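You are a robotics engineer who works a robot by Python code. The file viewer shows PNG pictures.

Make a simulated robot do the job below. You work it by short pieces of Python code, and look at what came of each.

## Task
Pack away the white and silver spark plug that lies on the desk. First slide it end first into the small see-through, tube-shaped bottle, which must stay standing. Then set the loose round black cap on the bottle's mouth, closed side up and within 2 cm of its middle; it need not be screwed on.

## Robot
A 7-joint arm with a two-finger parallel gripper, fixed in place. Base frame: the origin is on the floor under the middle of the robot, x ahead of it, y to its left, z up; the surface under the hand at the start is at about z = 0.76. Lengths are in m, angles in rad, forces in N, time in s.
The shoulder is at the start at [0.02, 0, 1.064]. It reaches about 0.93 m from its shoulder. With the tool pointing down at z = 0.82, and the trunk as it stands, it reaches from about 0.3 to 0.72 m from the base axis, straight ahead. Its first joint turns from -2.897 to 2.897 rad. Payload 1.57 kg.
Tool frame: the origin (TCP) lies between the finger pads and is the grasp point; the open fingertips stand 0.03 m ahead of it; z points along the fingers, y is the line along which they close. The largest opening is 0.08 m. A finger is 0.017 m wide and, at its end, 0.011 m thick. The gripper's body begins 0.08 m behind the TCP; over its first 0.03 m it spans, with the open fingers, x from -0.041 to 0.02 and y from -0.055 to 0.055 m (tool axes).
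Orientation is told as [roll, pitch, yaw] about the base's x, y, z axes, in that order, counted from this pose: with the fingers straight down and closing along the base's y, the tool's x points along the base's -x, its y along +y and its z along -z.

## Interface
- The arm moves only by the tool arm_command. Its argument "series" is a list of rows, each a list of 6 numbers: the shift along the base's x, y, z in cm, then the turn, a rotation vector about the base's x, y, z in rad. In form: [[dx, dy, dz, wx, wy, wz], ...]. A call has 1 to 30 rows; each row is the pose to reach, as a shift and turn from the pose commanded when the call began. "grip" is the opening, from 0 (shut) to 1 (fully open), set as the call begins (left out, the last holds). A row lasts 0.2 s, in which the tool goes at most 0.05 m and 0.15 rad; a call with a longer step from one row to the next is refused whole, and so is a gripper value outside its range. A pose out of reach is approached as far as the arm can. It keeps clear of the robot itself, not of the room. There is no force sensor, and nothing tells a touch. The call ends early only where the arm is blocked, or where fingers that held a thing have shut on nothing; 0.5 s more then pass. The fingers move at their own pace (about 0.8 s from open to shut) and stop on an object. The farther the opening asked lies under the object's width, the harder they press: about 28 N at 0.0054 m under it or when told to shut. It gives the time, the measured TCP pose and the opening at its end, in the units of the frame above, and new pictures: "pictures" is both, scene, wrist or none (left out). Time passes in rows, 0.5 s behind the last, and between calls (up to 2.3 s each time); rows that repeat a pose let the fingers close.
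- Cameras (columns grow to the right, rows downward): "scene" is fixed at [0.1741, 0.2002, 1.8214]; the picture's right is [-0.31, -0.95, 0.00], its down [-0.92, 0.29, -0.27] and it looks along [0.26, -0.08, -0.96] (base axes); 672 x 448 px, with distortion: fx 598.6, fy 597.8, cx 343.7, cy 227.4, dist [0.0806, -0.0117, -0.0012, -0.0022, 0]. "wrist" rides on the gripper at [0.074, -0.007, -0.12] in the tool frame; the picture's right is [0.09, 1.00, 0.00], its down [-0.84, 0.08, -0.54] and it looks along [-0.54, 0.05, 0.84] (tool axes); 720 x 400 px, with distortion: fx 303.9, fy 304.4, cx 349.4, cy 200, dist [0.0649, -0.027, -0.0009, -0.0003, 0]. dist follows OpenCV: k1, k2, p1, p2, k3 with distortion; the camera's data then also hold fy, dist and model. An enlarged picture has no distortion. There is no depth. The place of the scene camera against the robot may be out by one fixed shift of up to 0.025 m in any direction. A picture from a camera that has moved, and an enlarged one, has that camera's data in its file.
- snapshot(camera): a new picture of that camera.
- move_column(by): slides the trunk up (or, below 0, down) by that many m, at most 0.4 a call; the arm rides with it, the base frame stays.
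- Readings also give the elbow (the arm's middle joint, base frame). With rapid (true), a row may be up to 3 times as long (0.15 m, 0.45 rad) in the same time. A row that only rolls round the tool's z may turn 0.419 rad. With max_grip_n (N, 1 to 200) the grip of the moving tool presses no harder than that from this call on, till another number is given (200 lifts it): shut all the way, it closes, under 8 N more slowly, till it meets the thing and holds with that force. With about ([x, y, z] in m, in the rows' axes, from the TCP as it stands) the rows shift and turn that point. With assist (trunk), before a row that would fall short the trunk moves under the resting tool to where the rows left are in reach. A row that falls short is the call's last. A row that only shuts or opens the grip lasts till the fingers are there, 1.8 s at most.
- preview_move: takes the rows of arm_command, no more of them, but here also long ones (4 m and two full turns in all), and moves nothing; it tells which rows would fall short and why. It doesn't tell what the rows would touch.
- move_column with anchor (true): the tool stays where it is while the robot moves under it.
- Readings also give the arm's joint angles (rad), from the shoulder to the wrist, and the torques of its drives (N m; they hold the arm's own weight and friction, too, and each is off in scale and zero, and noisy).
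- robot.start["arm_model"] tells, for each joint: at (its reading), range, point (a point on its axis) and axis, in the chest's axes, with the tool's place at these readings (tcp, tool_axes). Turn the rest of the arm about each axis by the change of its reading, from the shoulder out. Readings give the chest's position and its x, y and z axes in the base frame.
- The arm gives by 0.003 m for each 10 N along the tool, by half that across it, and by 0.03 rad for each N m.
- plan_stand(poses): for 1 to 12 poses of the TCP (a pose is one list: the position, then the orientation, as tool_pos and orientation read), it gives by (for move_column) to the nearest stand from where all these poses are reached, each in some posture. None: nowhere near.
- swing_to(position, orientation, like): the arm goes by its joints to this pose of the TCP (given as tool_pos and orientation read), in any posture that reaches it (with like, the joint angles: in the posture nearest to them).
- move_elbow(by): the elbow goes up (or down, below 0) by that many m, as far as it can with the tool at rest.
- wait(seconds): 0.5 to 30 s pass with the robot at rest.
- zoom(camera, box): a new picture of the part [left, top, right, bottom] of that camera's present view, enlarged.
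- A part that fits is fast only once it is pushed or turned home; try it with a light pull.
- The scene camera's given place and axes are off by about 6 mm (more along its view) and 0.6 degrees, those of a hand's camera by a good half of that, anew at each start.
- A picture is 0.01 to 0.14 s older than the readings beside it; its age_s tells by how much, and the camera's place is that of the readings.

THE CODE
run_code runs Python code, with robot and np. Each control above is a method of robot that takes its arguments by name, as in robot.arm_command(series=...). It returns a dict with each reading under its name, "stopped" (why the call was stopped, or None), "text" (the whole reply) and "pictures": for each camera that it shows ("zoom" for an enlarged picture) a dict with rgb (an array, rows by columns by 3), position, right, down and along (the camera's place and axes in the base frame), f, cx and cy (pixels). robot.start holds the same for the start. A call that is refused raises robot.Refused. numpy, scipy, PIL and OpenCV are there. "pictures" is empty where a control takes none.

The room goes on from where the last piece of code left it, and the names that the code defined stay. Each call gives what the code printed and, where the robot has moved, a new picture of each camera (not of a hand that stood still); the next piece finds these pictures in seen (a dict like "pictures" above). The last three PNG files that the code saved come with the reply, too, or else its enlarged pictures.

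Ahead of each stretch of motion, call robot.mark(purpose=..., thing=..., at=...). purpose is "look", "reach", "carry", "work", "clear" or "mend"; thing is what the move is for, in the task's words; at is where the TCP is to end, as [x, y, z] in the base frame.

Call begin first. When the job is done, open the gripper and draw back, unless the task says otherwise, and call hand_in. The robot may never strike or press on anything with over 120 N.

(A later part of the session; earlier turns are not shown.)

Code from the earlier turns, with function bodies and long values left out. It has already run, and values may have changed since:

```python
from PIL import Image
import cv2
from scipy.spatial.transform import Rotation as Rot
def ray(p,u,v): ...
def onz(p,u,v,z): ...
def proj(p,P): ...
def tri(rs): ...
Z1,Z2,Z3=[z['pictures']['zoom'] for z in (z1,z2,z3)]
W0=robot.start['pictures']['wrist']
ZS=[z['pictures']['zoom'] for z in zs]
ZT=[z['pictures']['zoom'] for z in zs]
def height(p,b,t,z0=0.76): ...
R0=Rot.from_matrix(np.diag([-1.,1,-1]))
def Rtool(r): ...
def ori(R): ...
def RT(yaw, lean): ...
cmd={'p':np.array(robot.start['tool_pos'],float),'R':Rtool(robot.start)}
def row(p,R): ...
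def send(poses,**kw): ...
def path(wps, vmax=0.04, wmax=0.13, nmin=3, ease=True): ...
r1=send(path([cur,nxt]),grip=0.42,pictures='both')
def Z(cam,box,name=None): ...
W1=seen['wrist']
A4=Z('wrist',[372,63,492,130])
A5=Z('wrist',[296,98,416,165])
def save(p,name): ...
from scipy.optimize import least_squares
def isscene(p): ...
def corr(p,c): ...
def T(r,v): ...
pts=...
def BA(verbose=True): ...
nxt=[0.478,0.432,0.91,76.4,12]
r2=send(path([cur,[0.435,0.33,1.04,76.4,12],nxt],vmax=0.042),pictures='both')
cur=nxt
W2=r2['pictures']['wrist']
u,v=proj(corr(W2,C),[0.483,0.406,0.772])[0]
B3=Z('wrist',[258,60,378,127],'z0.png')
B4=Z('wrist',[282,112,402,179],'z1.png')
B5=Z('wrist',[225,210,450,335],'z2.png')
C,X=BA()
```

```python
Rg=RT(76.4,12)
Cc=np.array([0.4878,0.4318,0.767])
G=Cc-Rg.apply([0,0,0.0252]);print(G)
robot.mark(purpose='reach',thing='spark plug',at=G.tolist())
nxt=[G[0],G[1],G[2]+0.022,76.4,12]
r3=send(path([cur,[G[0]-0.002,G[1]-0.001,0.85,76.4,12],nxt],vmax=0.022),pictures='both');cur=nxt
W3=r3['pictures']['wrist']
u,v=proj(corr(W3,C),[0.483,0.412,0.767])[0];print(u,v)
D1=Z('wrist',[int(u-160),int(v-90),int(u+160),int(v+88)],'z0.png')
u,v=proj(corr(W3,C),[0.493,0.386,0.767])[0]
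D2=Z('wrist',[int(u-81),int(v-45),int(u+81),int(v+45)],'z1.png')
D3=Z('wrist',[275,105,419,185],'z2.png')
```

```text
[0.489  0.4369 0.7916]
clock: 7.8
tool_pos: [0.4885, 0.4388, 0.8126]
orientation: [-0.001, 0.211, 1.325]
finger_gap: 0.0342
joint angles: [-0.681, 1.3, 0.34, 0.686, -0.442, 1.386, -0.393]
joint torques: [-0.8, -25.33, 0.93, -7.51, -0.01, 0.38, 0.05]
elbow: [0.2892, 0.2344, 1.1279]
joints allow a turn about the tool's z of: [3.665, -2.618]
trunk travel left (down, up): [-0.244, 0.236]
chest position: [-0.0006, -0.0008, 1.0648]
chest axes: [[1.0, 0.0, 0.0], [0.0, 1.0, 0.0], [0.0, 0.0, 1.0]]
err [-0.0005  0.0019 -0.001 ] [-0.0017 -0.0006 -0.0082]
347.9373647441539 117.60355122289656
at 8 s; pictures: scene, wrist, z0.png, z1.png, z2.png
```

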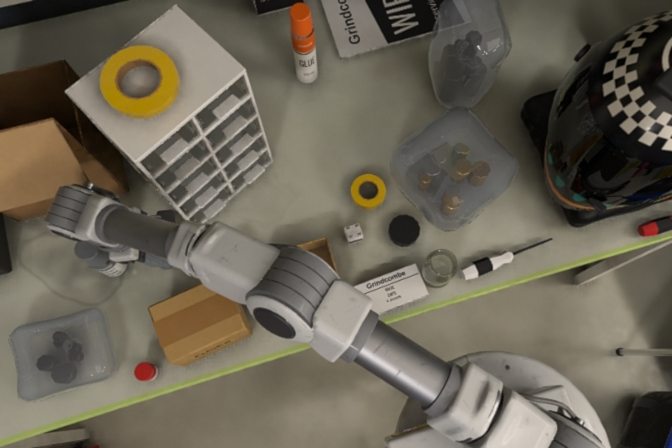

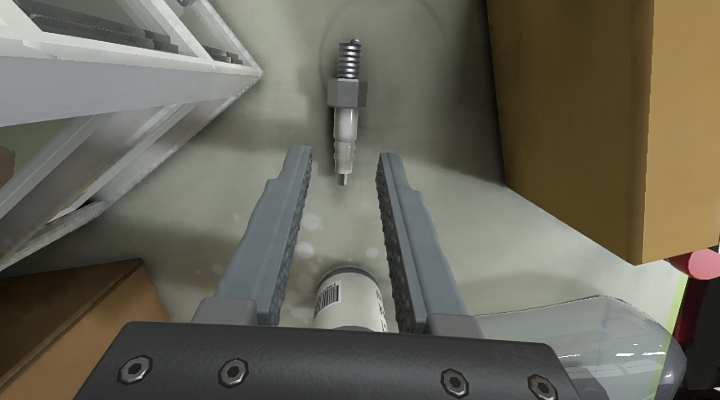

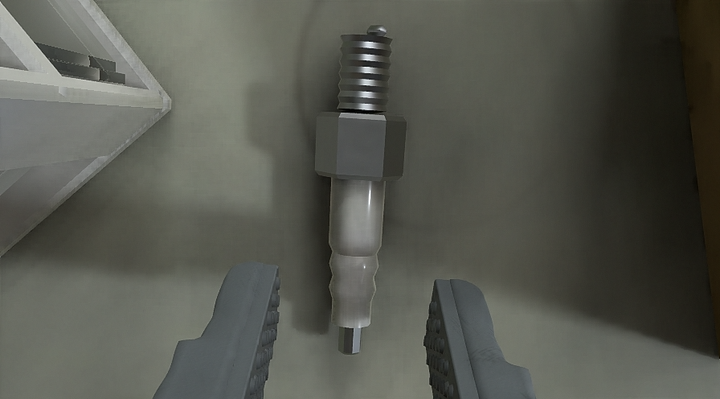

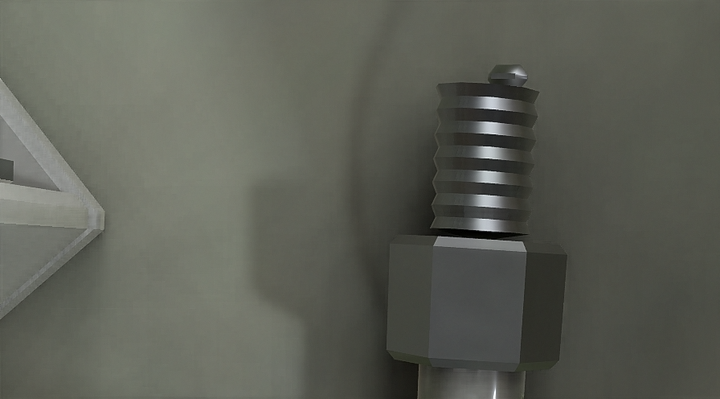

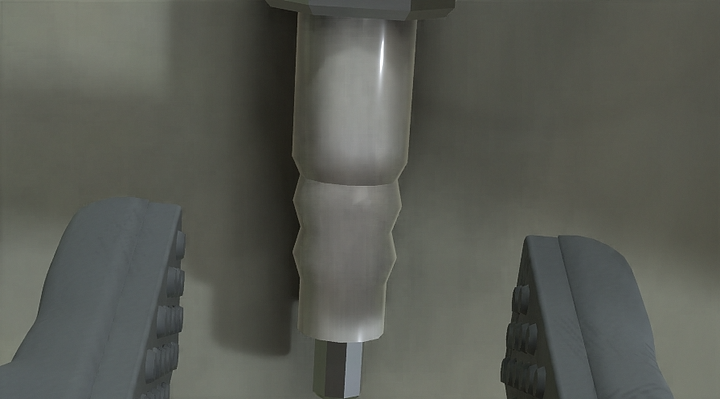

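```python
pts['cab1'].append((D2,104,219));pts['ball'].append((D2,508,75));pts['term'].append((D3,337,389))
pts['h1'].append((D2,433,246));pts['h2'].append((D2,526,251));pts['h3'].append((D2,429,357));pts['h4'].append((D2,520,362))
C,X=BA()
for uv in [(350,160),(347,203),(345,258),(342,330)]: print(onz(corr(D3,C),*uv,0.767))
# scale-only depth check
def ang(p,a,b): return np.arccos(ray(p,*a)[1]@ray(p,*b)[1])
for z in (0.762,0.765,0.768,0.771):
    print(z,np.linalg.norm(onz(corr(B3,C),477,63,z)-onz(corr(B4,C),295,294,z)),np.linalg.norm(onz(corr(D2,C),508,75,z)-onz(corr(D3,C),337,389,z)))
```

```text
c [-0.013   0.0175 -0.0045  0.0061  0.0016 -0.0109  0.0036 -0.0015  0.0021
 -0.0053 -0.0024  0.0012] cost 10.663523217886812
book [0.7795 0.0257 0.7743] [[0.3, -1.0], [1.2, 0.3]]
vb1 [0.3428 0.0238 0.7822] [[-0.1, -0.1], [0.1, -0.2]]
vl1 [0.3246 0.0232 0.783 ] [[0.7, 0.3], [-0.8, 1.1]]
vl2 [0.3169 0.1395 0.7839] [[0.6, 0.4], [-0.8, 0.8]]
vb2 [0.2763 0.1393 0.7815] [[0.6, 0.4], [-0.7, 0.8]]
p1 [0.4223 0.1188 0.7983] [[0.0, 0.1], [-0.4, -0.4], [0.9, -0.8]]
p2 [0.4222 0.103  0.7972] [[0.4, 0.2], [-0.5, -0.2], [0.5, -1.6]]
p3 [0.4384 0.1192 0.7979] [[0.5, -0.1], [-0.3, -0.0], [-0.4, -1.2]]
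p4 [0.4383 0.103  0.7964] [[0.8, -0.0], [-0.4, 0.1], [-0.7, -2.4]]
cap [0.4105 0.0199 0.7745] [[0.6, 0.4], [-1.1, 1.0]]
cab2 [0.6154 0.2133 0.7589] [[0.0, -0.1], [-0.0, -0.1]]
cab1 [0.5244 0.3826 0.7634] [[-0.0, -1.0], [-2.1, 0.3], [2.7, -0.2]]
ball [0.4736 0.3756 0.7723] [[0.9, -1.1], [-0.8, 0.3], [1.4, 0.7]]
term [0.492  0.4483 0.7713] [[1.3, -0.2], [-0.3, 4.4], [0.3, -0.3]]
h1 [0.4849 0.392  0.7804] [[0.3, -0.0], [-1.7, 1.7], [0.9, -0.5]]
h2 [0.4746 0.3941 0.7794] [[-0.6, 0.8], [-2.1, 0.9], [0.3, -1.1]]
h3 [0.4874 0.4037 0.7797] [[-0.4, 0.4], [-1.2, 0.0], [0.3, -0.4]]
h4 [0.4771 0.4058 0.7803] [[-1.5, 0.9], [-0.9, 0.2], [-0.2, -1.5]]
[[-1.3, 0.9], [0.5, 0.5], [-1.9, -0.8], [0.6, 0.0], [-0.8, 2.3]]
[0.4863 0.4224 0.767 ]
[0.4874 0.4273 0.767 ]
[0.4887 0.4337 0.767 ]
[0.4905 0.4424 0.767 ]
0.762 0.07696114842372909 0.07921507657877284
0.765 0.07612810354095915 0.07791818624177042
0.768 0.07529505865818929 0.07662129590476813
0.771 0.07446201377541942 0.07532440556776572
at 8 s; pictures: none, as the robot has not moved
```

```python
W3b=robot.snapshot(camera='wrist')['pictures']['wrist']
print(W2['position'],B3['position'],W3['position'],D2['position'],W3b['position'],W2['age_s'],W3['age_s'])
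def crop(p,u,v,h=14,s=12):
    u=int(round(u));v=int(round(v))
    im=cv2.resize(p['rgb'][v-h:v+h+1,u-h:u+h+1],None,fx=s,fy=s,interpolation=cv2.INTER_CUBIC)
    im=np.clip((im.astype(float)-im.min())/(im.max()-im.min())*255,0,255).astype(np.uint8)
    c=h*s+s//2;cv2.drawMarker(im,(c,c),(255,0,0),cv2.MARKER_CROSS,14,1);return im
a=np.hstack([crop(W2,*uv) for uv in [(279,90),(441,163),(194,215)]])
b=np.hstack([crop(W3b,*uv) for uv in [(262,74),(505,185),(142,259)]])
Image.fromarray(np.vstack([a,b])).save('c.png')
for z in (0.762,0.768,0.774):
    print(z,[ (round(np.linalg.norm(onz(corr(B3,C),*a,z)-onz(corr(B4,C),*b,z)),4),round(np.linalg.norm(onz(corr(D2,C),*c,z)-onz(corr(D3,C),*d,z)),4)) for a,b,c,d in [((417,70),(260,183),(438,84),(293,253)),((504,75),(341,188),(540,91),(397,262))]])
```

```text
[0.4735 0.3845 1.0416] [0.4735 0.3845 1.0416] [0.4851 0.3931 0.9477] [0.4851 0.3931 0.9477] [0.4851 0.3931 0.9477] 0.111 0.11
0.762 [(np.float64(0.0586), np.float64(0.0606)), (np.float64(0.0588), np.float64(0.061))]
0.768 [(np.float64(0.0574), np.float64(0.0586)), (np.float64(0.0575), np.float64(0.059))]
0.774 [(np.float64(0.0561), np.float64(0.0566)), (np.float64(0.0562), np.float64(0.057))]
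at 8 s; pictures: c.png
```

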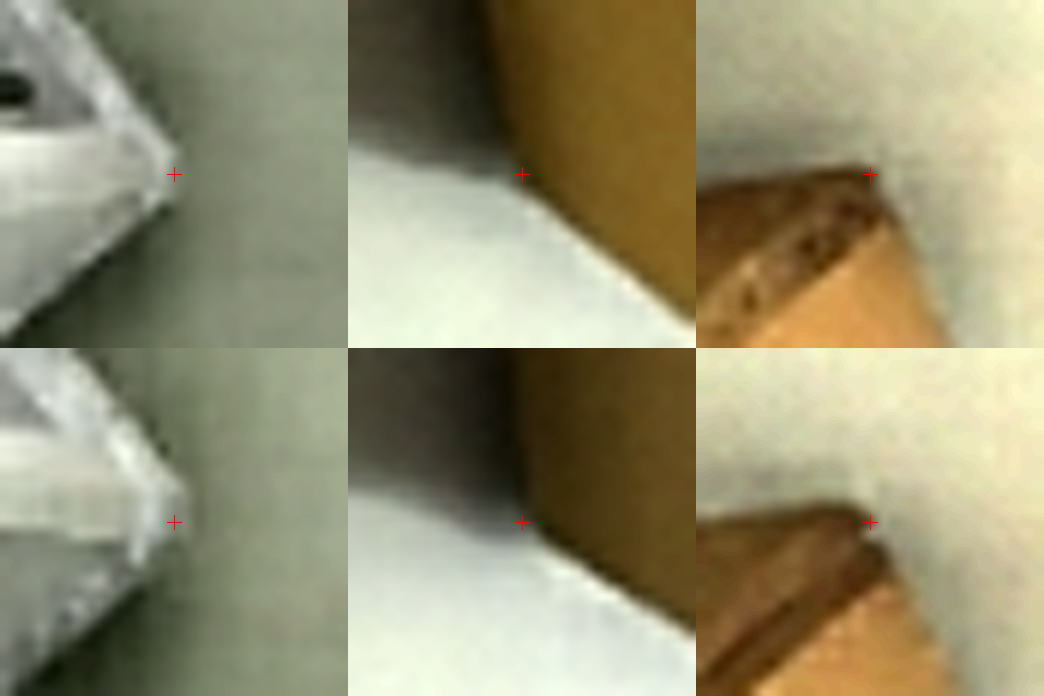

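```python
for r,W in [(robot.start,W0),(r1,W1),(r1,r1['pictures']['wrist']),(r2,W2),(r3,W3)]:
    R=Rtool(r);M=np.stack([W['right'],W['down'],W['along']],1)
    print(R.inv().apply(W['position']-np.array(r['tool_pos'])),(R.inv()*Rot.from_matrix(M)).as_rotvec())
am=robot.start['arm_model']
def FK(q,chest=None):
    R=Rot.identity();t=np.zeros(3);P=[]
    for qi,a,p,ax in zip(q,am['at'],am['point'],am['axis']):
        P.append(R.apply(p)+t)
        Ri=Rot.from_rotvec(np.array(ax)/np.linalg.norm(ax)*(qi-a));p=np.array(p)
        t=R.apply(p-Ri.apply(p))+t;R=R*Ri
    ch=np.array([0,0,1.064]) if chest is None else np.array(chest)
    return R.apply(am['tcp'])+t+ch,R*R0,np.array(P)+ch
for r in (robot.start,r1,r2,r3):
    p,R,_=FK(r['joint angles']);print(p,r['tool_pos'],ori(R),r['orientation'])
```

```text
[ 0.0735 -0.0059 -0.1199] [-0.4614 -0.4242  1.4383]
[ 0.0731 -0.0068 -0.1199] [-0.4641 -0.4213  1.4367]
[ 0.0731 -0.0068 -0.1199] [-0.4641 -0.4213  1.4367]
[ 0.0726 -0.0071 -0.1194] [-0.4634 -0.4239  1.435 ]
[ 0.0724 -0.0079 -0.1226] [-0.461  -0.4253  1.4334]
[ 0.4809 -0.2228  1.0776] [0.4809, -0.2227, 1.0768] [-0.0014 -0.0002 -0.0008] [0.0, 0.0, 0.002]
[0.4247 0.0015 1.061 ] [0.425, 0.0013, 1.061] [-0.0024  0.2116  1.3257] [-0.004, 0.211, 1.327]
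[0.4787 0.4303 0.909 ] [0.4777, 0.4306, 0.9095] [-0.0006  0.2117  1.3261] [0.0, 0.213, 1.325]
[0.4889 0.4385 0.8138] [0.4885, 0.4388, 0.8126] [-0.0028  0.2105  1.3277] [-0.001, 0.211, 1.325]
at 8 s; pictures: none, as the robot has not moved
```

```python
MP=np.array([0.0735,-0.007,-0.1202]);MR=Rot.from_rotvec([-0.4625,-0.4237,1.4358])
views=[]
def fuse(r,W):
    p1,R1,_=FK(r['joint angles']);p2,R2=np.array(r['tool_pos']),Rtool(r)
    R3=Rot.from_matrix(np.stack([W['right'],W['down'],W['along']],1))*MR.inv()
    R=Rot.concatenate([R1,R2,R3]).mean()
    p3=W['position']-R.apply(MP)
    return 0.45*p1+0.35*p2+0.2*p3,R
def addview(r,W):
    views.append((np.array(W['position']),*fuse(r,W)))
for r,W in [(robot.start,W0),(r1,W1),(r2,W2),(r3,W3)]: addview(r,W)
def vid(p): return int(np.argmin([np.linalg.norm(v[0]-p['position']) for v in views]))
def corr(p,c):
    q=dict(p)
    if isscene(p):
        M=np.stack([p['right'],p['down'],p['along']],1);pos=np.array(p['position']);e=c[:6]
    else:
        i=vid(p);_,tp,tR=views[i];M=(tR*MR).as_matrix();pos=tp+tR.apply(MP);e=c[6:12].copy()
        if len(c)>=18+6*i: e=e+c[12+6*i:18+6*i]
    q['position']=pos+M@e[:3]
    q['right'],q['down'],q['along']=(M@Rot.from_rotvec(e[3:]).as_matrix()).T
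    return q
def TV(i,v): return views[i][1]+views[i][2].apply(v)
known=[(ZT[0],TV(0,[.0085,-.041,.03]),384,276),(ZT[0],TV(0,[.0085,.041,.03]),200,329),(ZT[0],TV(0,[-.0085,-.041,.03]),368,243),
 (B4,TV(2,[.0085,.018,.03]),587,239),(B4,TV(2,[.0085,-.018,.03]),175,202)]
pts['cart']=[(W2,440.5,162.3),(W3,505.5,185)];pts['big']=[(W2,194.2,215),(W3,141.5,258.5),(ZT[2],229,357)]
desk=['cab1','cab2','cart','big']
def BA(verbose=True):
    names=list(pts);nc=12+6*len(views)
    x0=np.r_[np.zeros(nc),np.concatenate([tri([ray(*o) for o in pts[n]])[0] for n in names])]
    def res(x):
        c=x[:nc];out=[c[:3]/0.014,c[3:6]/0.008,c[6:9]/0.003,c[9:12]/0.005,(c[12:].reshape(-1,6)/[.0005,.0005,.0005,.001,.001,.001]).ravel()]
        zz=[];cache={}
        for i,n in enumerate(names):
            P=x[nc+3*i:nc+3+3*i]
            if n in desk: zz.append(P[2])
            for p,u,v in pts[n]:
                if id(p) not in cache: cache[id(p)]=corr(p,c)
                out.append((proj(cache[id(p)],P)[0]-[u,v])/(0.7 if 'dist' in p else 1.6))
        out.append((np.array(zz)-np.mean(zz))/0.0015)
        for p,P,u,v in known: out.append((proj(corr(p,c[:12]),P)[0]-[u,v])/np.hypot(2,p['f']*0.0008/np.linalg.norm(P-p['position'])))
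        return np.concatenate(out)
    s=least_squares(res,x0,x_scale=0.01,loss='soft_l1',max_nfev=40)
    c=s.x[:nc];X={n:s.x[nc+3*i:nc+3+3*i] for i,n in enumerate(names)}
    if verbose:
        sd=np.sqrt(np.diag(np.linalg.inv(s.jac.T@s.jac)))
        print('c',c[:12],sd[:12],'cost',s.cost)
        for i,n in enumerate(names): print(n,X[n],round(sd[nc+3*i+2],4),[np.round(proj(corr(p,c),X[n])[0]-[u,v],1).tolist() for p,u,v in pts[n]])
        print([np.round(proj(corr(p,c[:12]),P)[0]-[u,v],1).tolist() for p,P,u,v in known])
    return c,X
C,X=BA()
```

```text
c [-0.0101  0.0126 -0.0035  0.0011 -0.0006 -0.0117  0.0024 -0.0006  0.0035
 -0.0024  0.0038  0.0013] [0.0059 0.0054 0.0015 0.0053 0.0053 0.0023 0.0007 0.0008 0.0022 0.0031
 0.0026 0.0024] cost 10.34973658940493
book [0.7778 0.0263 0.7733] 0.0047 [[0.0, -0.1], [0.1, 0.0]]
vb1 [0.3423 0.0238 0.7833] 0.0032 [[-0.5, -0.2], [0.3, -0.4]]
vl1 [0.3241 0.023  0.7842] 0.0033 [[0.6, 0.3], [-0.3, 0.4]]
vl2 [0.3162 0.1389 0.7849] 0.0035 [[0.8, 0.5], [-0.4, 0.4]]
vb2 [0.2757 0.1386 0.7825] 0.0035 [[0.8, 0.5], [-0.4, 0.4]]
p1 [0.4214 0.1184 0.8003] 0.0027 [[-0.5, 0.1], [-0.1, -0.7], [1.4, 0.3]]
p2 [0.4213 0.1028 0.799 ] 0.0027 [[0.0, 0.3], [-0.5, -0.5], [0.8, -0.6]]
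p3 [0.4374 0.1189 0.7998] 0.0027 [[-0.0, -0.3], [-0.1, -0.2], [-0.1, 0.0]]
p4 [0.4374 0.1029 0.7981] 0.0027 [[0.6, -0.2], [-0.6, -0.1], [-0.4, -1.2]]
cap [0.4096 0.0199 0.7757] 0.0034 [[0.8, 0.6], [-0.6, 0.6]]
cab2 [0.6133 0.2131 0.7616] 0.0032 [[0.0, -0.1], [-0.0, -0.4]]
cab1 [0.524  0.3825 0.7617] 0.0031 [[-0.0, -0.8], [-0.0, -0.4], [0.3, 0.3]]
ball [0.4732 0.3754 0.7708] 0.003 [[0.8, -1.3], [-0.0, -0.0], [0.4, 0.4]]
term [0.4914 0.4477 0.77  ] 0.0033 [[2.8, -0.3], [0.6, 0.7], [-0.4, 0.1]]
h1 [0.4845 0.3918 0.779 ] 0.0032 [[0.2, 0.1], [-0.3, 0.6], [0.2, -0.4]]
h2 [0.4742 0.3939 0.7779] 0.0031 [[-0.7, 1.1], [-0.7, 0.2], [0.2, -0.4]]
h3 [0.487  0.4036 0.7785] 0.0034 [[-0.6, 0.3], [0.2, -1.2], [-0.3, 0.6]]
h4 [0.4768 0.4056 0.7792] 0.0033 [[-2.0, 0.8], [0.1, -0.6], [-0.4, -0.1]]
cart [0.3917 0.4675 0.7621] 0.0033 [[0.2, 0.9], [-0.1, -0.5]]
big [0.6318 0.481  0.7613] 0.0032 [[0.4, 0.1], [-0.3, -0.0], [0.1, 0.3]]
[[-0.4, 1.1], [0.3, 0.7], [-0.9, -0.8], [1.4, -1.2], [-0.6, 0.9]]
at 8 s; pictures: none, as the robot has not moved
```

```python
nxt=[0.4888,0.4354,0.7932,76.6,12]
robot.mark(purpose='reach',thing='spark plug',at=nxt[:3])
r4=send(path([cur,nxt],vmax=0.01));cur=nxt
r5=send([(cmd['p'],cmd['R'])],grip=0,pictures='wrist')
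E1=Z('wrist',[200,10,506,180],'z0.png')
```

```text
clock: 9.0
tool_pos: [0.4896, 0.4355, 0.7937]
orientation: [0.0, 0.211, 1.335]
finger_gap: 0.0342
joint angles: [-0.679, 1.326, 0.335, 0.693, -0.445, 1.353, -0.398]
joint torques: [-0.71, -26.02, 1.03, -7.68, -0.01, 0.36, 0.01]
elbow: [0.2895, 0.2337, 1.1229]
joints allow a turn about the tool's z of: [3.665, -2.793]
trunk travel left (down, up): [-0.244, 0.236]
chest position: [-0.0005, -0.0008, 1.0648]
chest axes: [[1.0, 0.0, -0.0001], [0.0, 1.0, -0.0001], [0.0001, 0.0001, 1.0]]
err [0.0008 0.0001 0.0005] [-0.0015  0.0004 -0.0019]
clock: 9.7
tool_pos: [0.4896, 0.4355, 0.7938]
orientation: [0.0, 0.212, 1.335]
finger_gap: 0.01
joint angles: [-0.679, 1.326, 0.335, 0.693, -0.445, 1.353, -0.398]
joint torques: [-0.72, -25.8, 1.29, -7.69, 0.07, 0.5, 0.07]
elbow: [0.2895, 0.2337, 1.1229]
joints allow a turn about the tool's z of: [3.665, -2.793]
trunk travel left (down, up): [-0.244, 0.236]
chest position: [-0.0006, -0.0008, 1.0648]
chest axes: [[1.0, 0.0, 0.0], [0.0, 1.0, 0.0], [0.0, 0.0, 1.0]]
err [0.0008 0.0001 0.0006] [-0.0025  0.0006 -0.0019]
at 10 s; pictures: scene, wrist, z0.png
```

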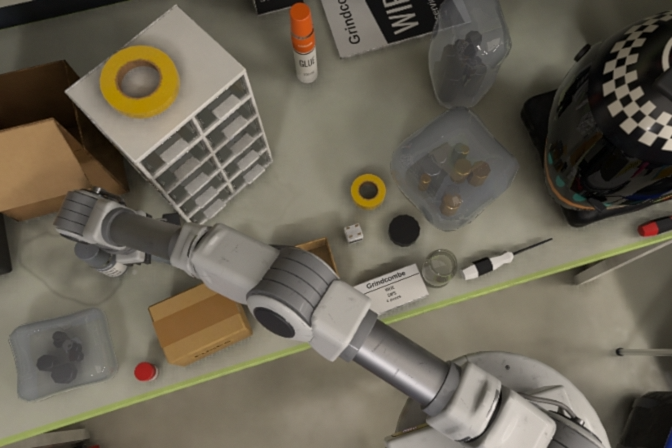

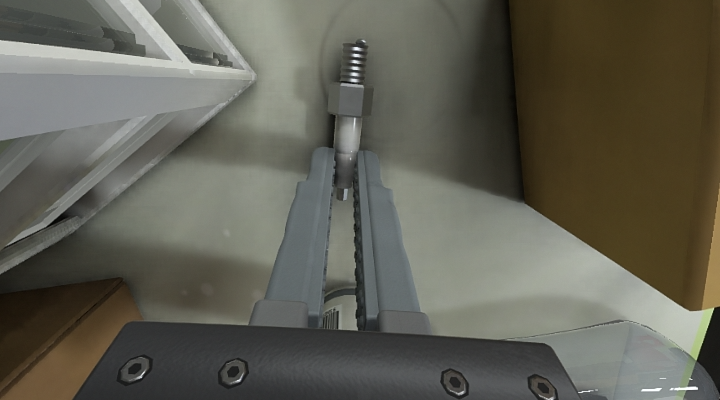

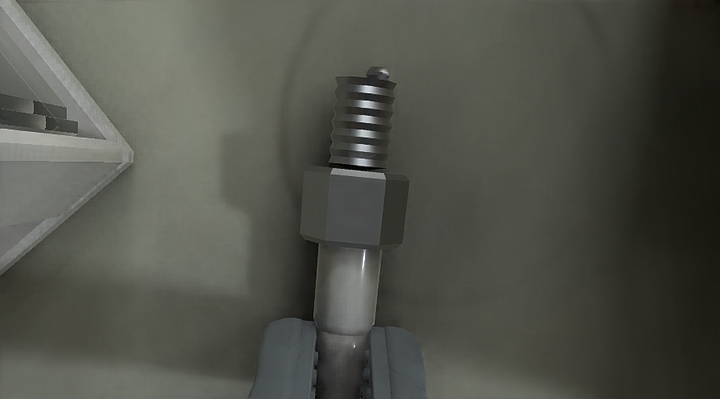

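```python
addview(r5,r5['pictures']['wrist'])
robot.mark(purpose='carry',thing='spark plug',at=[0.312,0.012,0.865])
nxt=[0.468,0.418,0.93,76.6,12]
r6=send(path([cur,[0.486,0.433,0.84,76.6,12],nxt],vmax=0.028),pictures='wrist');cur=nxt
E2=Z('wrist',[200,10,506,180],'z0.png')
```

```text
clock: 11.6
tool_pos: [0.4698, 0.4184, 0.93]
orientation: [0.0, 0.211, 1.333]
finger_gap: 0.01
joint angles: [-0.621, 1.025, 0.396, 0.916, -0.435, 1.45, -0.368]
joint torques: [-0.55, -23.7, 1.58, -8.53, 0.08, 0.65, 0.0]
elbow: [0.2761, 0.1996, 1.2225]
joints allow a turn about the tool's z of: [3.665, -2.793]
trunk travel left (down, up): [-0.244, 0.236]
chest position: [-0.0006, -0.0008, 1.0651]
chest axes: [[1.0, 0.0, -0.0001], [0.0, 1.0, 0.0], [0.0001, 0.0, 1.0]]
err [0.0018 0.0004 0.    ] [-0.0015  0.0004 -0.0039]
at 12 s; pictures: scene, wrist, z0.png
```

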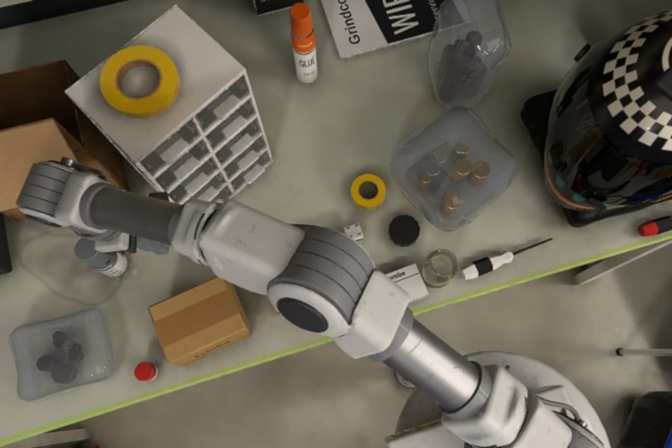

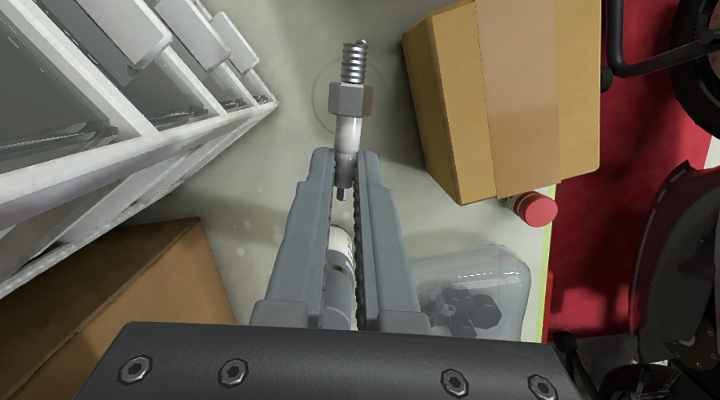

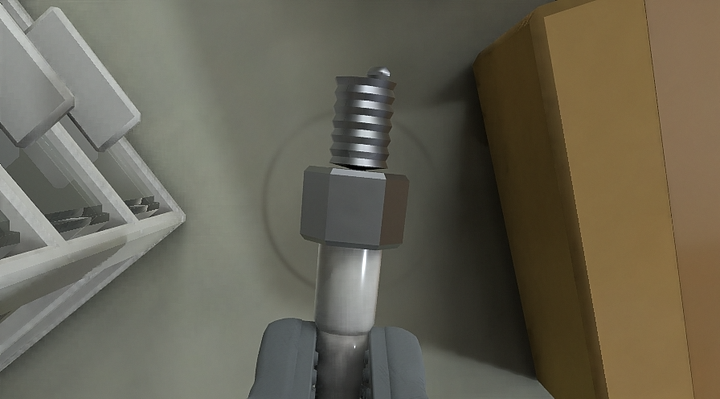

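```python
_,tp,tR=views[4]
def totool(P): return tR.inv().apply(P-tp)
tipT=totool(onz(corr(E1,C),365,79,0.770));hexT=totool(onz(corr(E1,C),355,208,0.770));conT=totool(onz(corr(E1,C),342,370,0.770))
print(tipT,hexT,conT)
axT=(tipT-conT)/np.linalg.norm(tipT-conT);print(axT)
M,e=tri([ray(corr(ZS[2],C),339,185),ray(corr(A4,C),396,219)]);Bs,e2=tri([ray(corr(ZS[2],C),283,268),ray(corr(A4,C),296,199)]);print(M,e,Bs,e2)
d=lambda p,a,b,z:np.linalg.norm(onz(corr(p,C),*a,z)-onz(corr(p,C),*b,z))
print('outer',d(A4,(273,225),(519,212),M[2]),'inner',d(A4,(291,225),(500,212),M[2]),'body',d(A4,(330,64),(380,366),M[2]-0.02))
Ri=RT(-70,-72)
Pi=np.array([M[0],M[1],0])-Ri.apply(hexT)*[1,1,0];Pi[2]=M[2]+0.03-Ri.apply(tipT)[2]
print(Pi,Ri.apply(axT))
nxt=[*Pi,-70,-72]
ps=path([cur,[0.435,0.35,0.975,55,2],[0.37,0.13,0.985,-30,-48],nxt],vmax=0.04,wmax=0.135)
print(len(ps))
print(robot.preview_move(series=[row(*x) for x in ps]+[row(Pi-[0,0,0.08],Ri)])['text'])
for p,R in ps[::2]: print(p,'wrist',p-R.apply([0,0,.225]),'tip',p+R.apply(tipT),'cam',p+R.apply([.085,0,-.13]))
```

```text
[0.0559 0.0001 0.0362] [0.033  0.0003 0.0313] [0.0001 0.0005 0.0242]
[ 0.9778 -0.008   0.2092]
[ 0.3196 -0.0104  0.8435] [np.float64(0.000594177723746906), np.float64(0.0005941777237469572)] [ 0.3185 -0.0106  0.7628] [np.float64(0.0004053363875397699), np.float64(0.0004053363875397804)]
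outer 0.04476255671701368 inner 0.03801315177545585 body 0.05720044119848371
[0.3127 0.0078 0.9378] [-0.0428  0.0942 -0.9946]
23
every row is in reach
[0.4621 0.4066 0.9391] wrist [0.474  0.4456 1.1603] tip [0.4441 0.3477 0.9136] cam [0.4446 0.3491 1.0823]
[0.44   0.3622 0.9715] wrist [0.4481 0.3758 1.1959] tip [0.41   0.3122 0.9394] cam [0.4012 0.2973 1.1072]
[0.4255 0.3232 0.9774] wrist [0.4173 0.3148 1.202 ] tip [0.3876 0.2848 0.9383] cam [0.3612 0.2579 1.1027]
[0.4146 0.2878 0.9801] wrist [0.3799 0.2661 1.2013] tip [0.3736 0.2622 0.9344] cam [0.3237 0.2309 1.0925]
[0.4057 0.2546 0.9821] wrist [0.339  0.2319 1.1958] tip [0.3662 0.2412 0.9303] cam [0.2907 0.2155 1.0789]
[0.3976 0.2223 0.9835] wrist [0.2986 0.2126 1.1854] tip [0.3636 0.2191 0.9264] cam [0.2645 0.2093 1.0626]
[0.3891 0.1899 0.9845] wrist [0.2634 0.2064 1.1703] tip [0.3635 0.1933 0.9231] cam [0.2468 0.2085 1.044 ]
[0.3789 0.1559 0.9849] wrist [0.2371 0.2092 1.1513] tip [0.3631 0.1619 0.9206] cam [0.2381 0.2088 1.0238]
[0.3659 0.1193 0.9843] wrist [0.2221 0.2154 1.1283] tip [0.3593 0.1237 0.9183] cam [0.2376 0.205  1.0022]
[0.3488 0.0801 0.9734] wrist [0.2184 0.2197 1.0922] tip [0.3497 0.0793 0.9068] cam [0.2428 0.1936 0.9699]
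[0.3288 0.0392 0.954 ] wrist [0.2264 0.2175 1.0453] tip [0.334  0.0303 0.8882] cam [0.2524 0.1722 0.9291]
[0.3127 0.0078 0.9378] wrist [0.2395 0.2089 1.0073] tip [ 0.3186 -0.0082  0.8735] cam [0.2614 0.1487 0.8972]
at 12 s; pictures: scene, wrist
```

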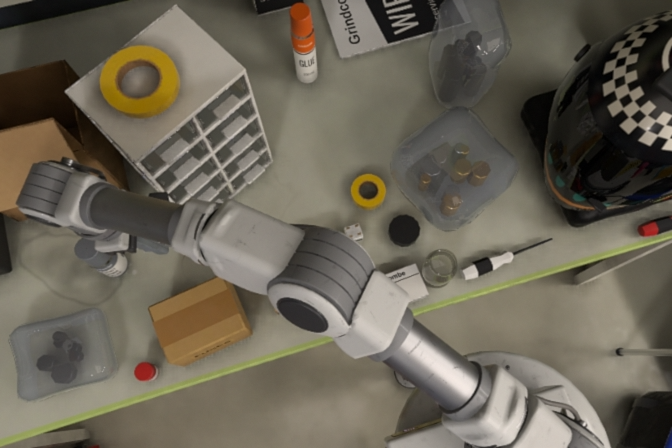

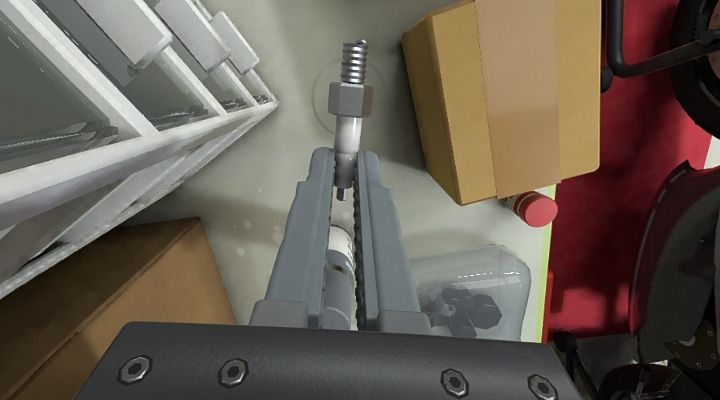

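```python
nxt=[Pi[0],Pi[1],Pi[2]-0.016,-70,-72]
ps=path([cur,[0.435,0.35,0.975,55,2],[0.37,0.13,0.985,-30,-48],[Pi[0]+0.004,Pi[1]+0.008,Pi[2]+0.012,-68,-71],nxt],vmax=0.035,wmax=0.135)
print(len(ps))
robot.mark(purpose='carry',thing='spark plug',at=[float(x) for x in nxt[:3]])
r7=send(ps,pictures='both');cur=nxt
W7=r7['pictures']['wrist'];addview(r7,W7)
F1=Z('wrist',[245,0,461,120],'z0.png')
F2=Z('scene',[385,225,495,299],'z1.png')
```

```text
24
clock: 16.8
tool_pos: [0.3132, 0.0073, 0.9241]
orientation: [0.018, -1.258, -1.237]
finger_gap: 0.01
joint angles: [-0.986, 0.665, -0.239, 2.424, -1.073, 1.157, 3.014]
joint torques: [-0.29, -13.15, -2.14, -1.62, -0.03, 1.58, 0.02]
elbow: [0.1664, 0.2049, 1.3253]
joints allow a turn about the tool's z of: [0.0, -6.109]
trunk travel left (down, up): [-0.244, 0.236]
chest position: [-0.0006, -0.0009, 1.0645]
chest axes: [[1.0, 0.0, 0.0], [0.0, 1.0, 0.0001], [0.0, -0.0001, 1.0]]
err [ 0.0005 -0.0005  0.0023] [ 0.0006 -0.0057  0.0019]
at 17 s; pictures: scene, wrist, z0.png, z1.png
```

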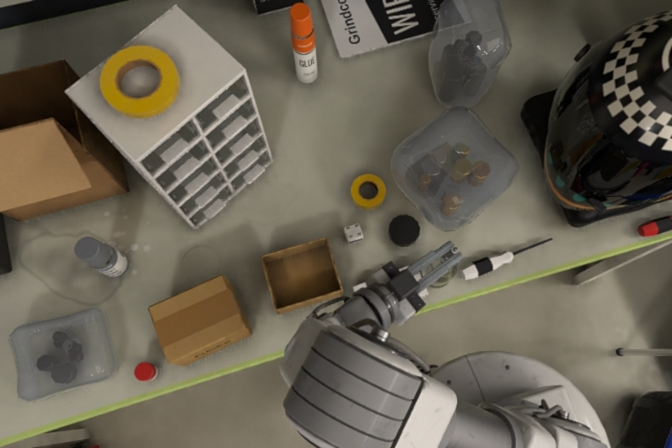

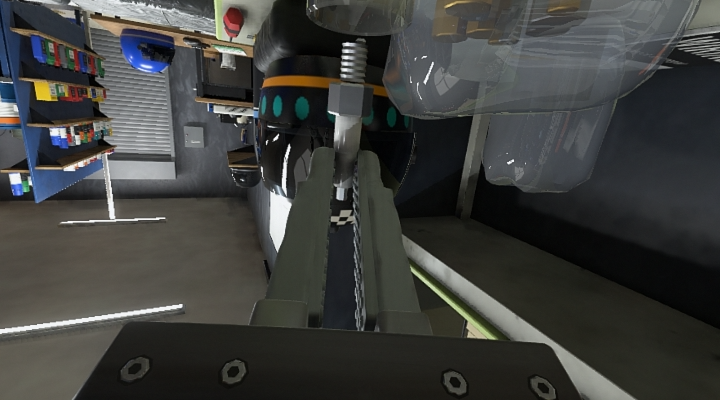

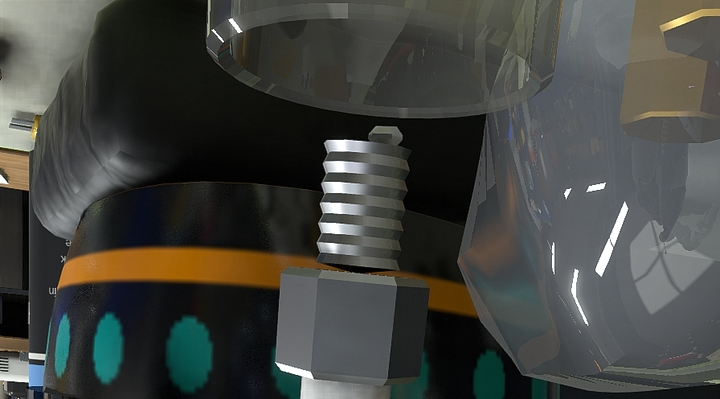

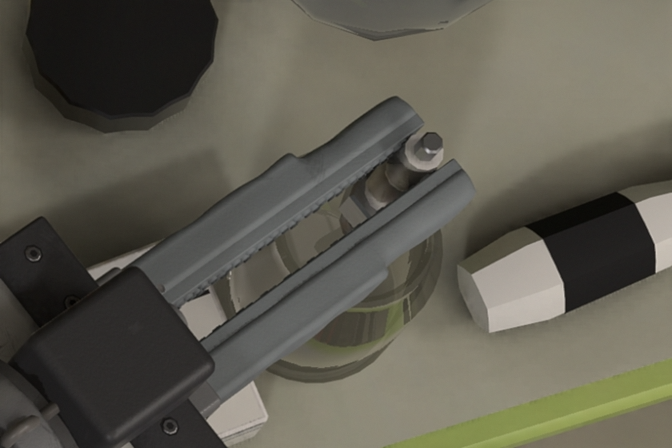

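```python
def circ(c,r,n=48):
    a=np.linspace(0,2*np.pi,n);return np.array(c)+r*np.c_[np.cos(a),np.sin(a),0*a]
def over(p,items,name):
    im=np.ascontiguousarray(p['rgb']).copy();q=corr(p,C)
    for P,col in items:
        for u,v in proj(q,P): cv2.circle(im,(int(round(u)),int(round(v))),1 if len(np.atleast_2d(P))>8 else 3,col,-1)
    Image.fromarray(im).save(name)
termT=conT-axT*0.0175
pl=np.array([TV(5,x) for x in (tipT,hexT,conT,termT)]);print(pl)
# fit the mouth circle to rim points in the side view + centres in the others
rim=[(207,46),(240,80),(300,104),(380,118),(440,119),(500,108),(540,88),(554,70)]
def res(x):
    out=[]
    cur_=proj(corr(F1,C),circ(x[:3],x[3],1500))
    for uv in rim: out.append(np.min(np.linalg.norm(cur_-uv,axis=1))/3)
    out+=list((proj(corr(ZS[2],C),x[:3])[0]-[339,185])/6)+list((proj(corr(A4,C),x[:3])[0]-[396,219])/6)+[(x[3]-0.0224)/0.0004]
    return out
s=least_squares(res,[*M,0.0224],x_scale=0.001,diff_step=1e-3);M2=s.x[:3];print(s.x,s.fun)
over(F1,[(circ(M,0.0224),(255,0,0)),(circ(M2,s.x[3]),(0,255,255)),(pl,(0,255,0))],'z0.png')
over(F2,[(circ(M,0.0224),(255,0,0)),(pl,(0,255,0))],'z1.png')
```

```text
[[ 0.319  -0.0081  0.8597]
 [ 0.3199 -0.0103  0.8829]
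 [ 0.3211 -0.0135  0.9164]
 [ 0.3218 -0.0152  0.9338]]
[ 0.3207 -0.0102  0.8499  0.0228] [ 0.0756  0.472   0.5965  1.1597  1.0255  0.3008  1.2539  1.5809  0.8598
 -1.6961  0.4583  1.2505  0.9873]
at 17 s; pictures: z0.png, z1.png
```

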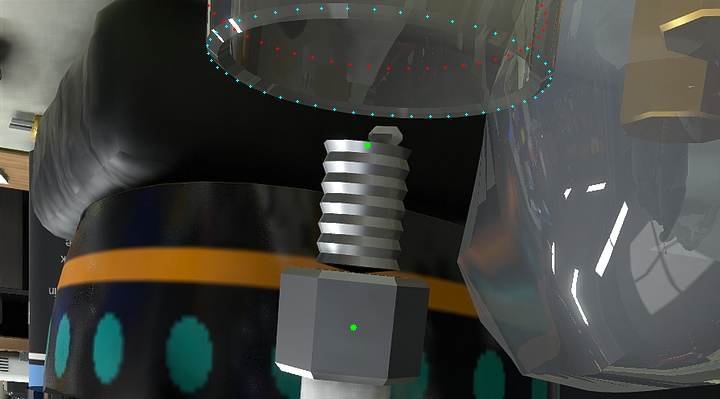

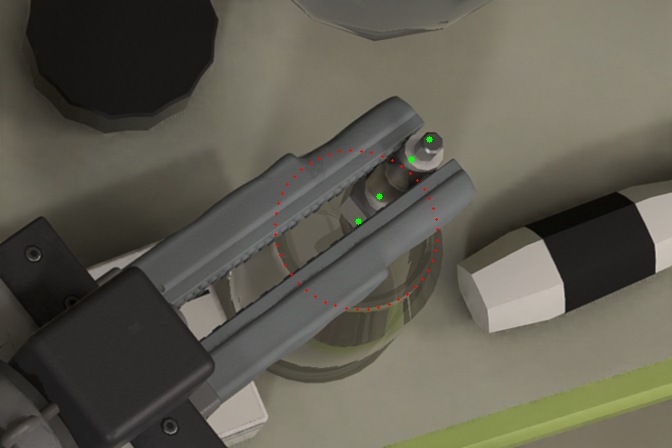

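```python
nxt=[cur[0]+0.0008,cur[1]+0.0015,0.8703,-69,-72]
ps=path([cur,nxt],vmax=0.011)
pv=robot.preview_move(series=[row(*x) for x in ps])['text'];print(pv)
if pv.startswith('every'):
    robot.mark(purpose='carry',thing='spark plug',at=[float(x) for x in nxt[:3]])
    r8=send(ps,pictures='both');cur=nxt
    W8=r8['pictures']['wrist'];addview(r8,W8)
    H1=Z('wrist',[190,15,510,193],'z0.png')
    H2=Z('scene',[385,225,495,299],'z1.png')
```

```text
every row is in reach
clock: 18.5
tool_pos: [0.3128, 0.0096, 0.8715]
orientation: [-0.009, -1.258, -1.194]
finger_gap: 0.01
joint angles: [-1.215, 0.915, -0.457, 2.377, -0.97, 0.906, 3.009]
joint torques: [-0.69, -15.02, -3.95, -0.13, -0.09, 1.7, 0.09]
elbow: [0.1396, 0.2782, 1.2639]
joints allow a turn about the tool's z of: [1.047, -6.283]
trunk travel left (down, up): [-0.244, 0.236]
chest position: [-0.0, -0.0007, 1.0659]
chest axes: [[1.0, 0.0, 0.0], [0.0, 1.0, 0.0], [0.0, 0.0, 1.0]]
err [-0.0007  0.0003  0.0012] [-0.0023  0.0021  0.0017]
at 18 s; pictures: scene, wrist, z0.png, z1.png
```

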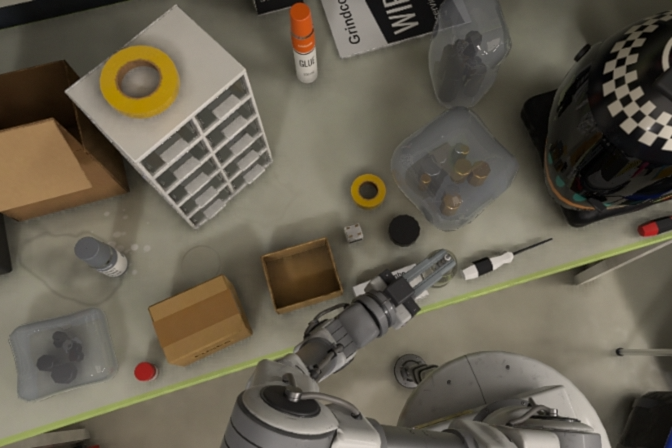

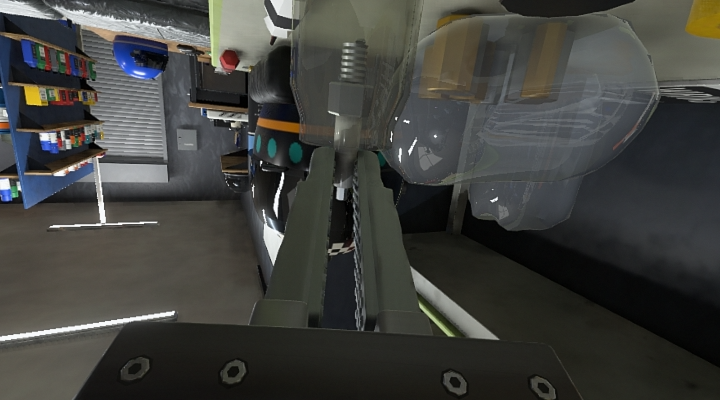

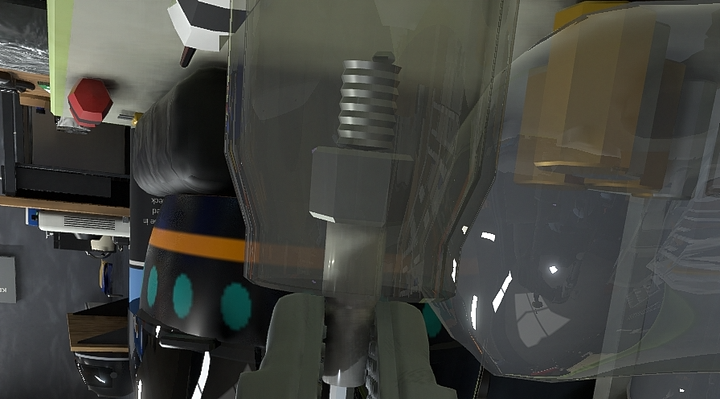

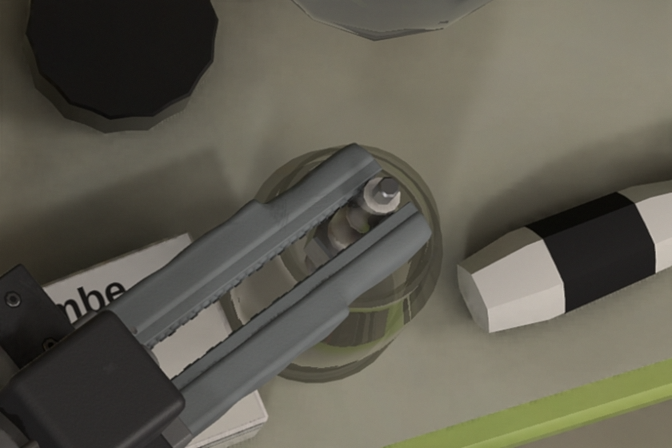

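```python
H3=Z('wrist',[280,105,420,183])
robot.mark(purpose='clear',thing='spark plug',at=[float(x) for x in cur[:3]])
r9=send([(cmd['p'],cmd['R'])],grip=0.3,pictures='both')
addview(r9,r9['pictures']['wrist'])
I1=Z('wrist',[190,0,510,178],'z0.png')
I2=Z('scene',[385,225,495,299],'z1.png')
save(H3,'z2.png')
```

```text
clock: 19.0
tool_pos: [0.3128, 0.0096, 0.8717]
orientation: [0.001, -1.259, -1.203]
finger_gap: 0.0236
joint angles: [-1.215, 0.915, -0.457, 2.377, -0.97, 0.906, 3.012]
joint torques: [-0.57, -14.21, -3.9, 0.12, 0.0, 1.44, -0.01]
elbow: [0.1404, 0.2817, 1.2626]
joints allow a turn about the tool's z of: [1.047, -6.283]
trunk travel left (down, up): [-0.244, 0.236]
chest position: [-0.0, -0.0008, 1.0659]
chest axes: [[1.0, 0.0, 0.0], [0.0, 1.0, 0.0001], [0.0, -0.0001, 1.0]]
err [-0.0007  0.0003  0.0014] [-0.0021 -0.0011  0.0022]
at 19 s; pictures: scene, wrist, z0.png, z1.png, z2.png
```

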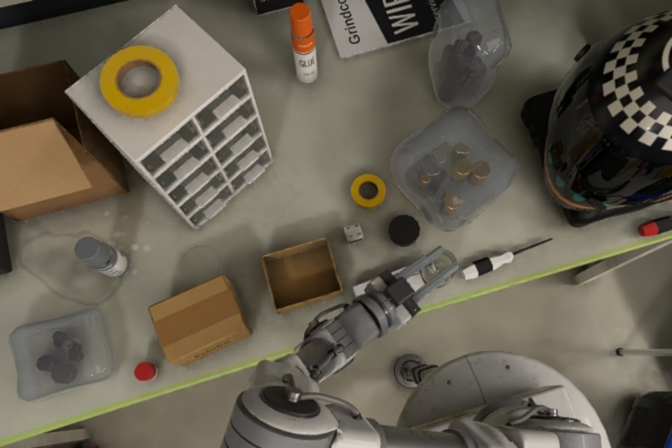

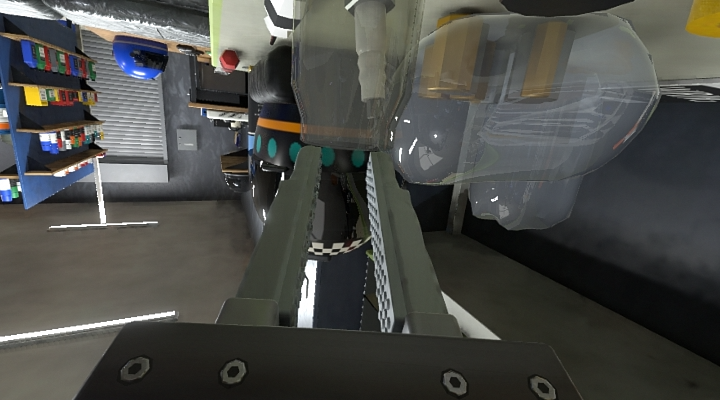

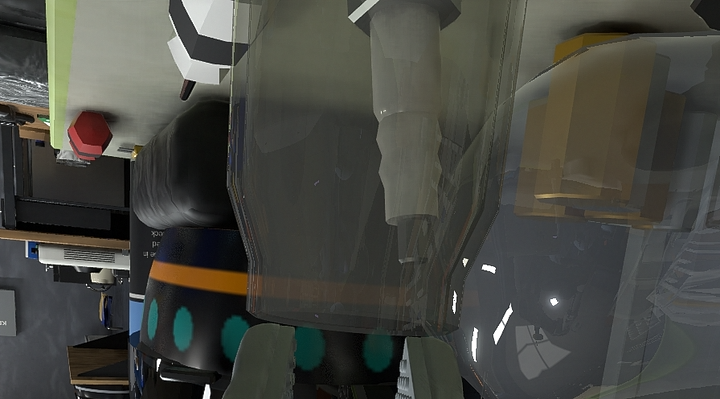

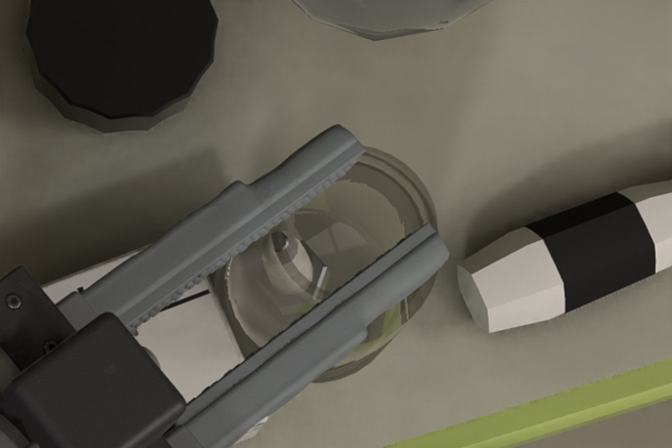

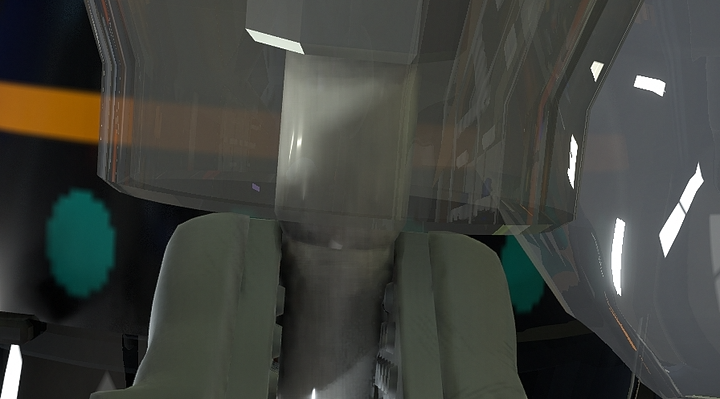

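```python
def ortho(p,z,x0=0.27,x1=0.53,y0=-0.11,y1=0.15,res=0.0005):
    xs=np.arange(x1,x0,-res);ys=np.arange(y1,y0,-res)
    P=np.stack([*np.meshgrid(xs,ys,indexing='ij'),np.full((len(xs),len(ys)),z)],-1).reshape(-1,3)
    uv=proj(corr(p,C),P).reshape(len(xs),len(ys),2).astype(np.float32)
    im=cv2.remap(p['rgb'],uv[...,0],uv[...,1],cv2.INTER_CUBIC)
    for yaw,col in((-80,(255,0,0)),):
        R=RT(yaw,0)
        for s in(1,-1):
            q=np.array([X['cap']+R.apply([a,s*b,0]) for a,b in[(-.0085,.036),(.0085,.036),(.0085,.051),(-.0085,.051)]])
            cv2.polylines(im,[np.c_[(y1-q[:,1])/res,(x1-q[:,0])/res].astype(np.int32)],True,col,1)
    return im
Image.fromarray(np.hstack([ortho(W1,0.776),ortho(W1,0.83)])).save('z0.png')
g=(np.clip(A5['rgb']/90.,0,1)**0.8*255).astype(np.uint8);Image.fromarray(g).save('z1.png')
m=(A5['rgb'].astype(int).sum(2)<150).astype(np.uint8);m=cv2.morphologyEx(m,cv2.MORPH_OPEN,np.ones((3,3)))
ct=max(cv2.findContours(m,cv2.RETR_EXTERNAL,cv2.CHAIN_APPROX_NONE)[0],key=cv2.contourArea)[:,0]
q=corr(A5,C);P=np.array([onz(q,u,v,0.776) for u,v in ct]);cc=P.mean(0);d=P-cc;rr=np.hypot(d[:,0],d[:,1]);aa=np.arctan2(d[:,1],d[:,0])
print(cc,rr.min(),rr.mean(),rr.max())
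for n in (12,13,14,15,16,18):
    f=np.mean((rr-rr.mean())*np.exp(1j*n*aa));print(n,abs(f),np.degrees(np.angle(f))/n)
J=Z('scene',[375,205,435,255]);Image.fromarray((np.clip(J['rgb']/120.,0,1)**0.8*255).astype(np.uint8)).save('z2.png')
```

```text
[0.4137 0.0176 0.776 ] 0.023382859699095485 0.02853193677564006 0.03365986886145664
12 8.795508298445887e-05 8.65204404631984
13 8.358190768714554e-05 0.07389066102363018
14 2.1610914333575048e-05 -1.338439456248016
15 0.00015644267051152444 9.778516239678542
16 6.758474673082138e-05 -2.8586959320753156
18 9.04788711504895e-05 1.2534644310428134
at 19 s; pictures: z0.png, z1.png, z2.png
```

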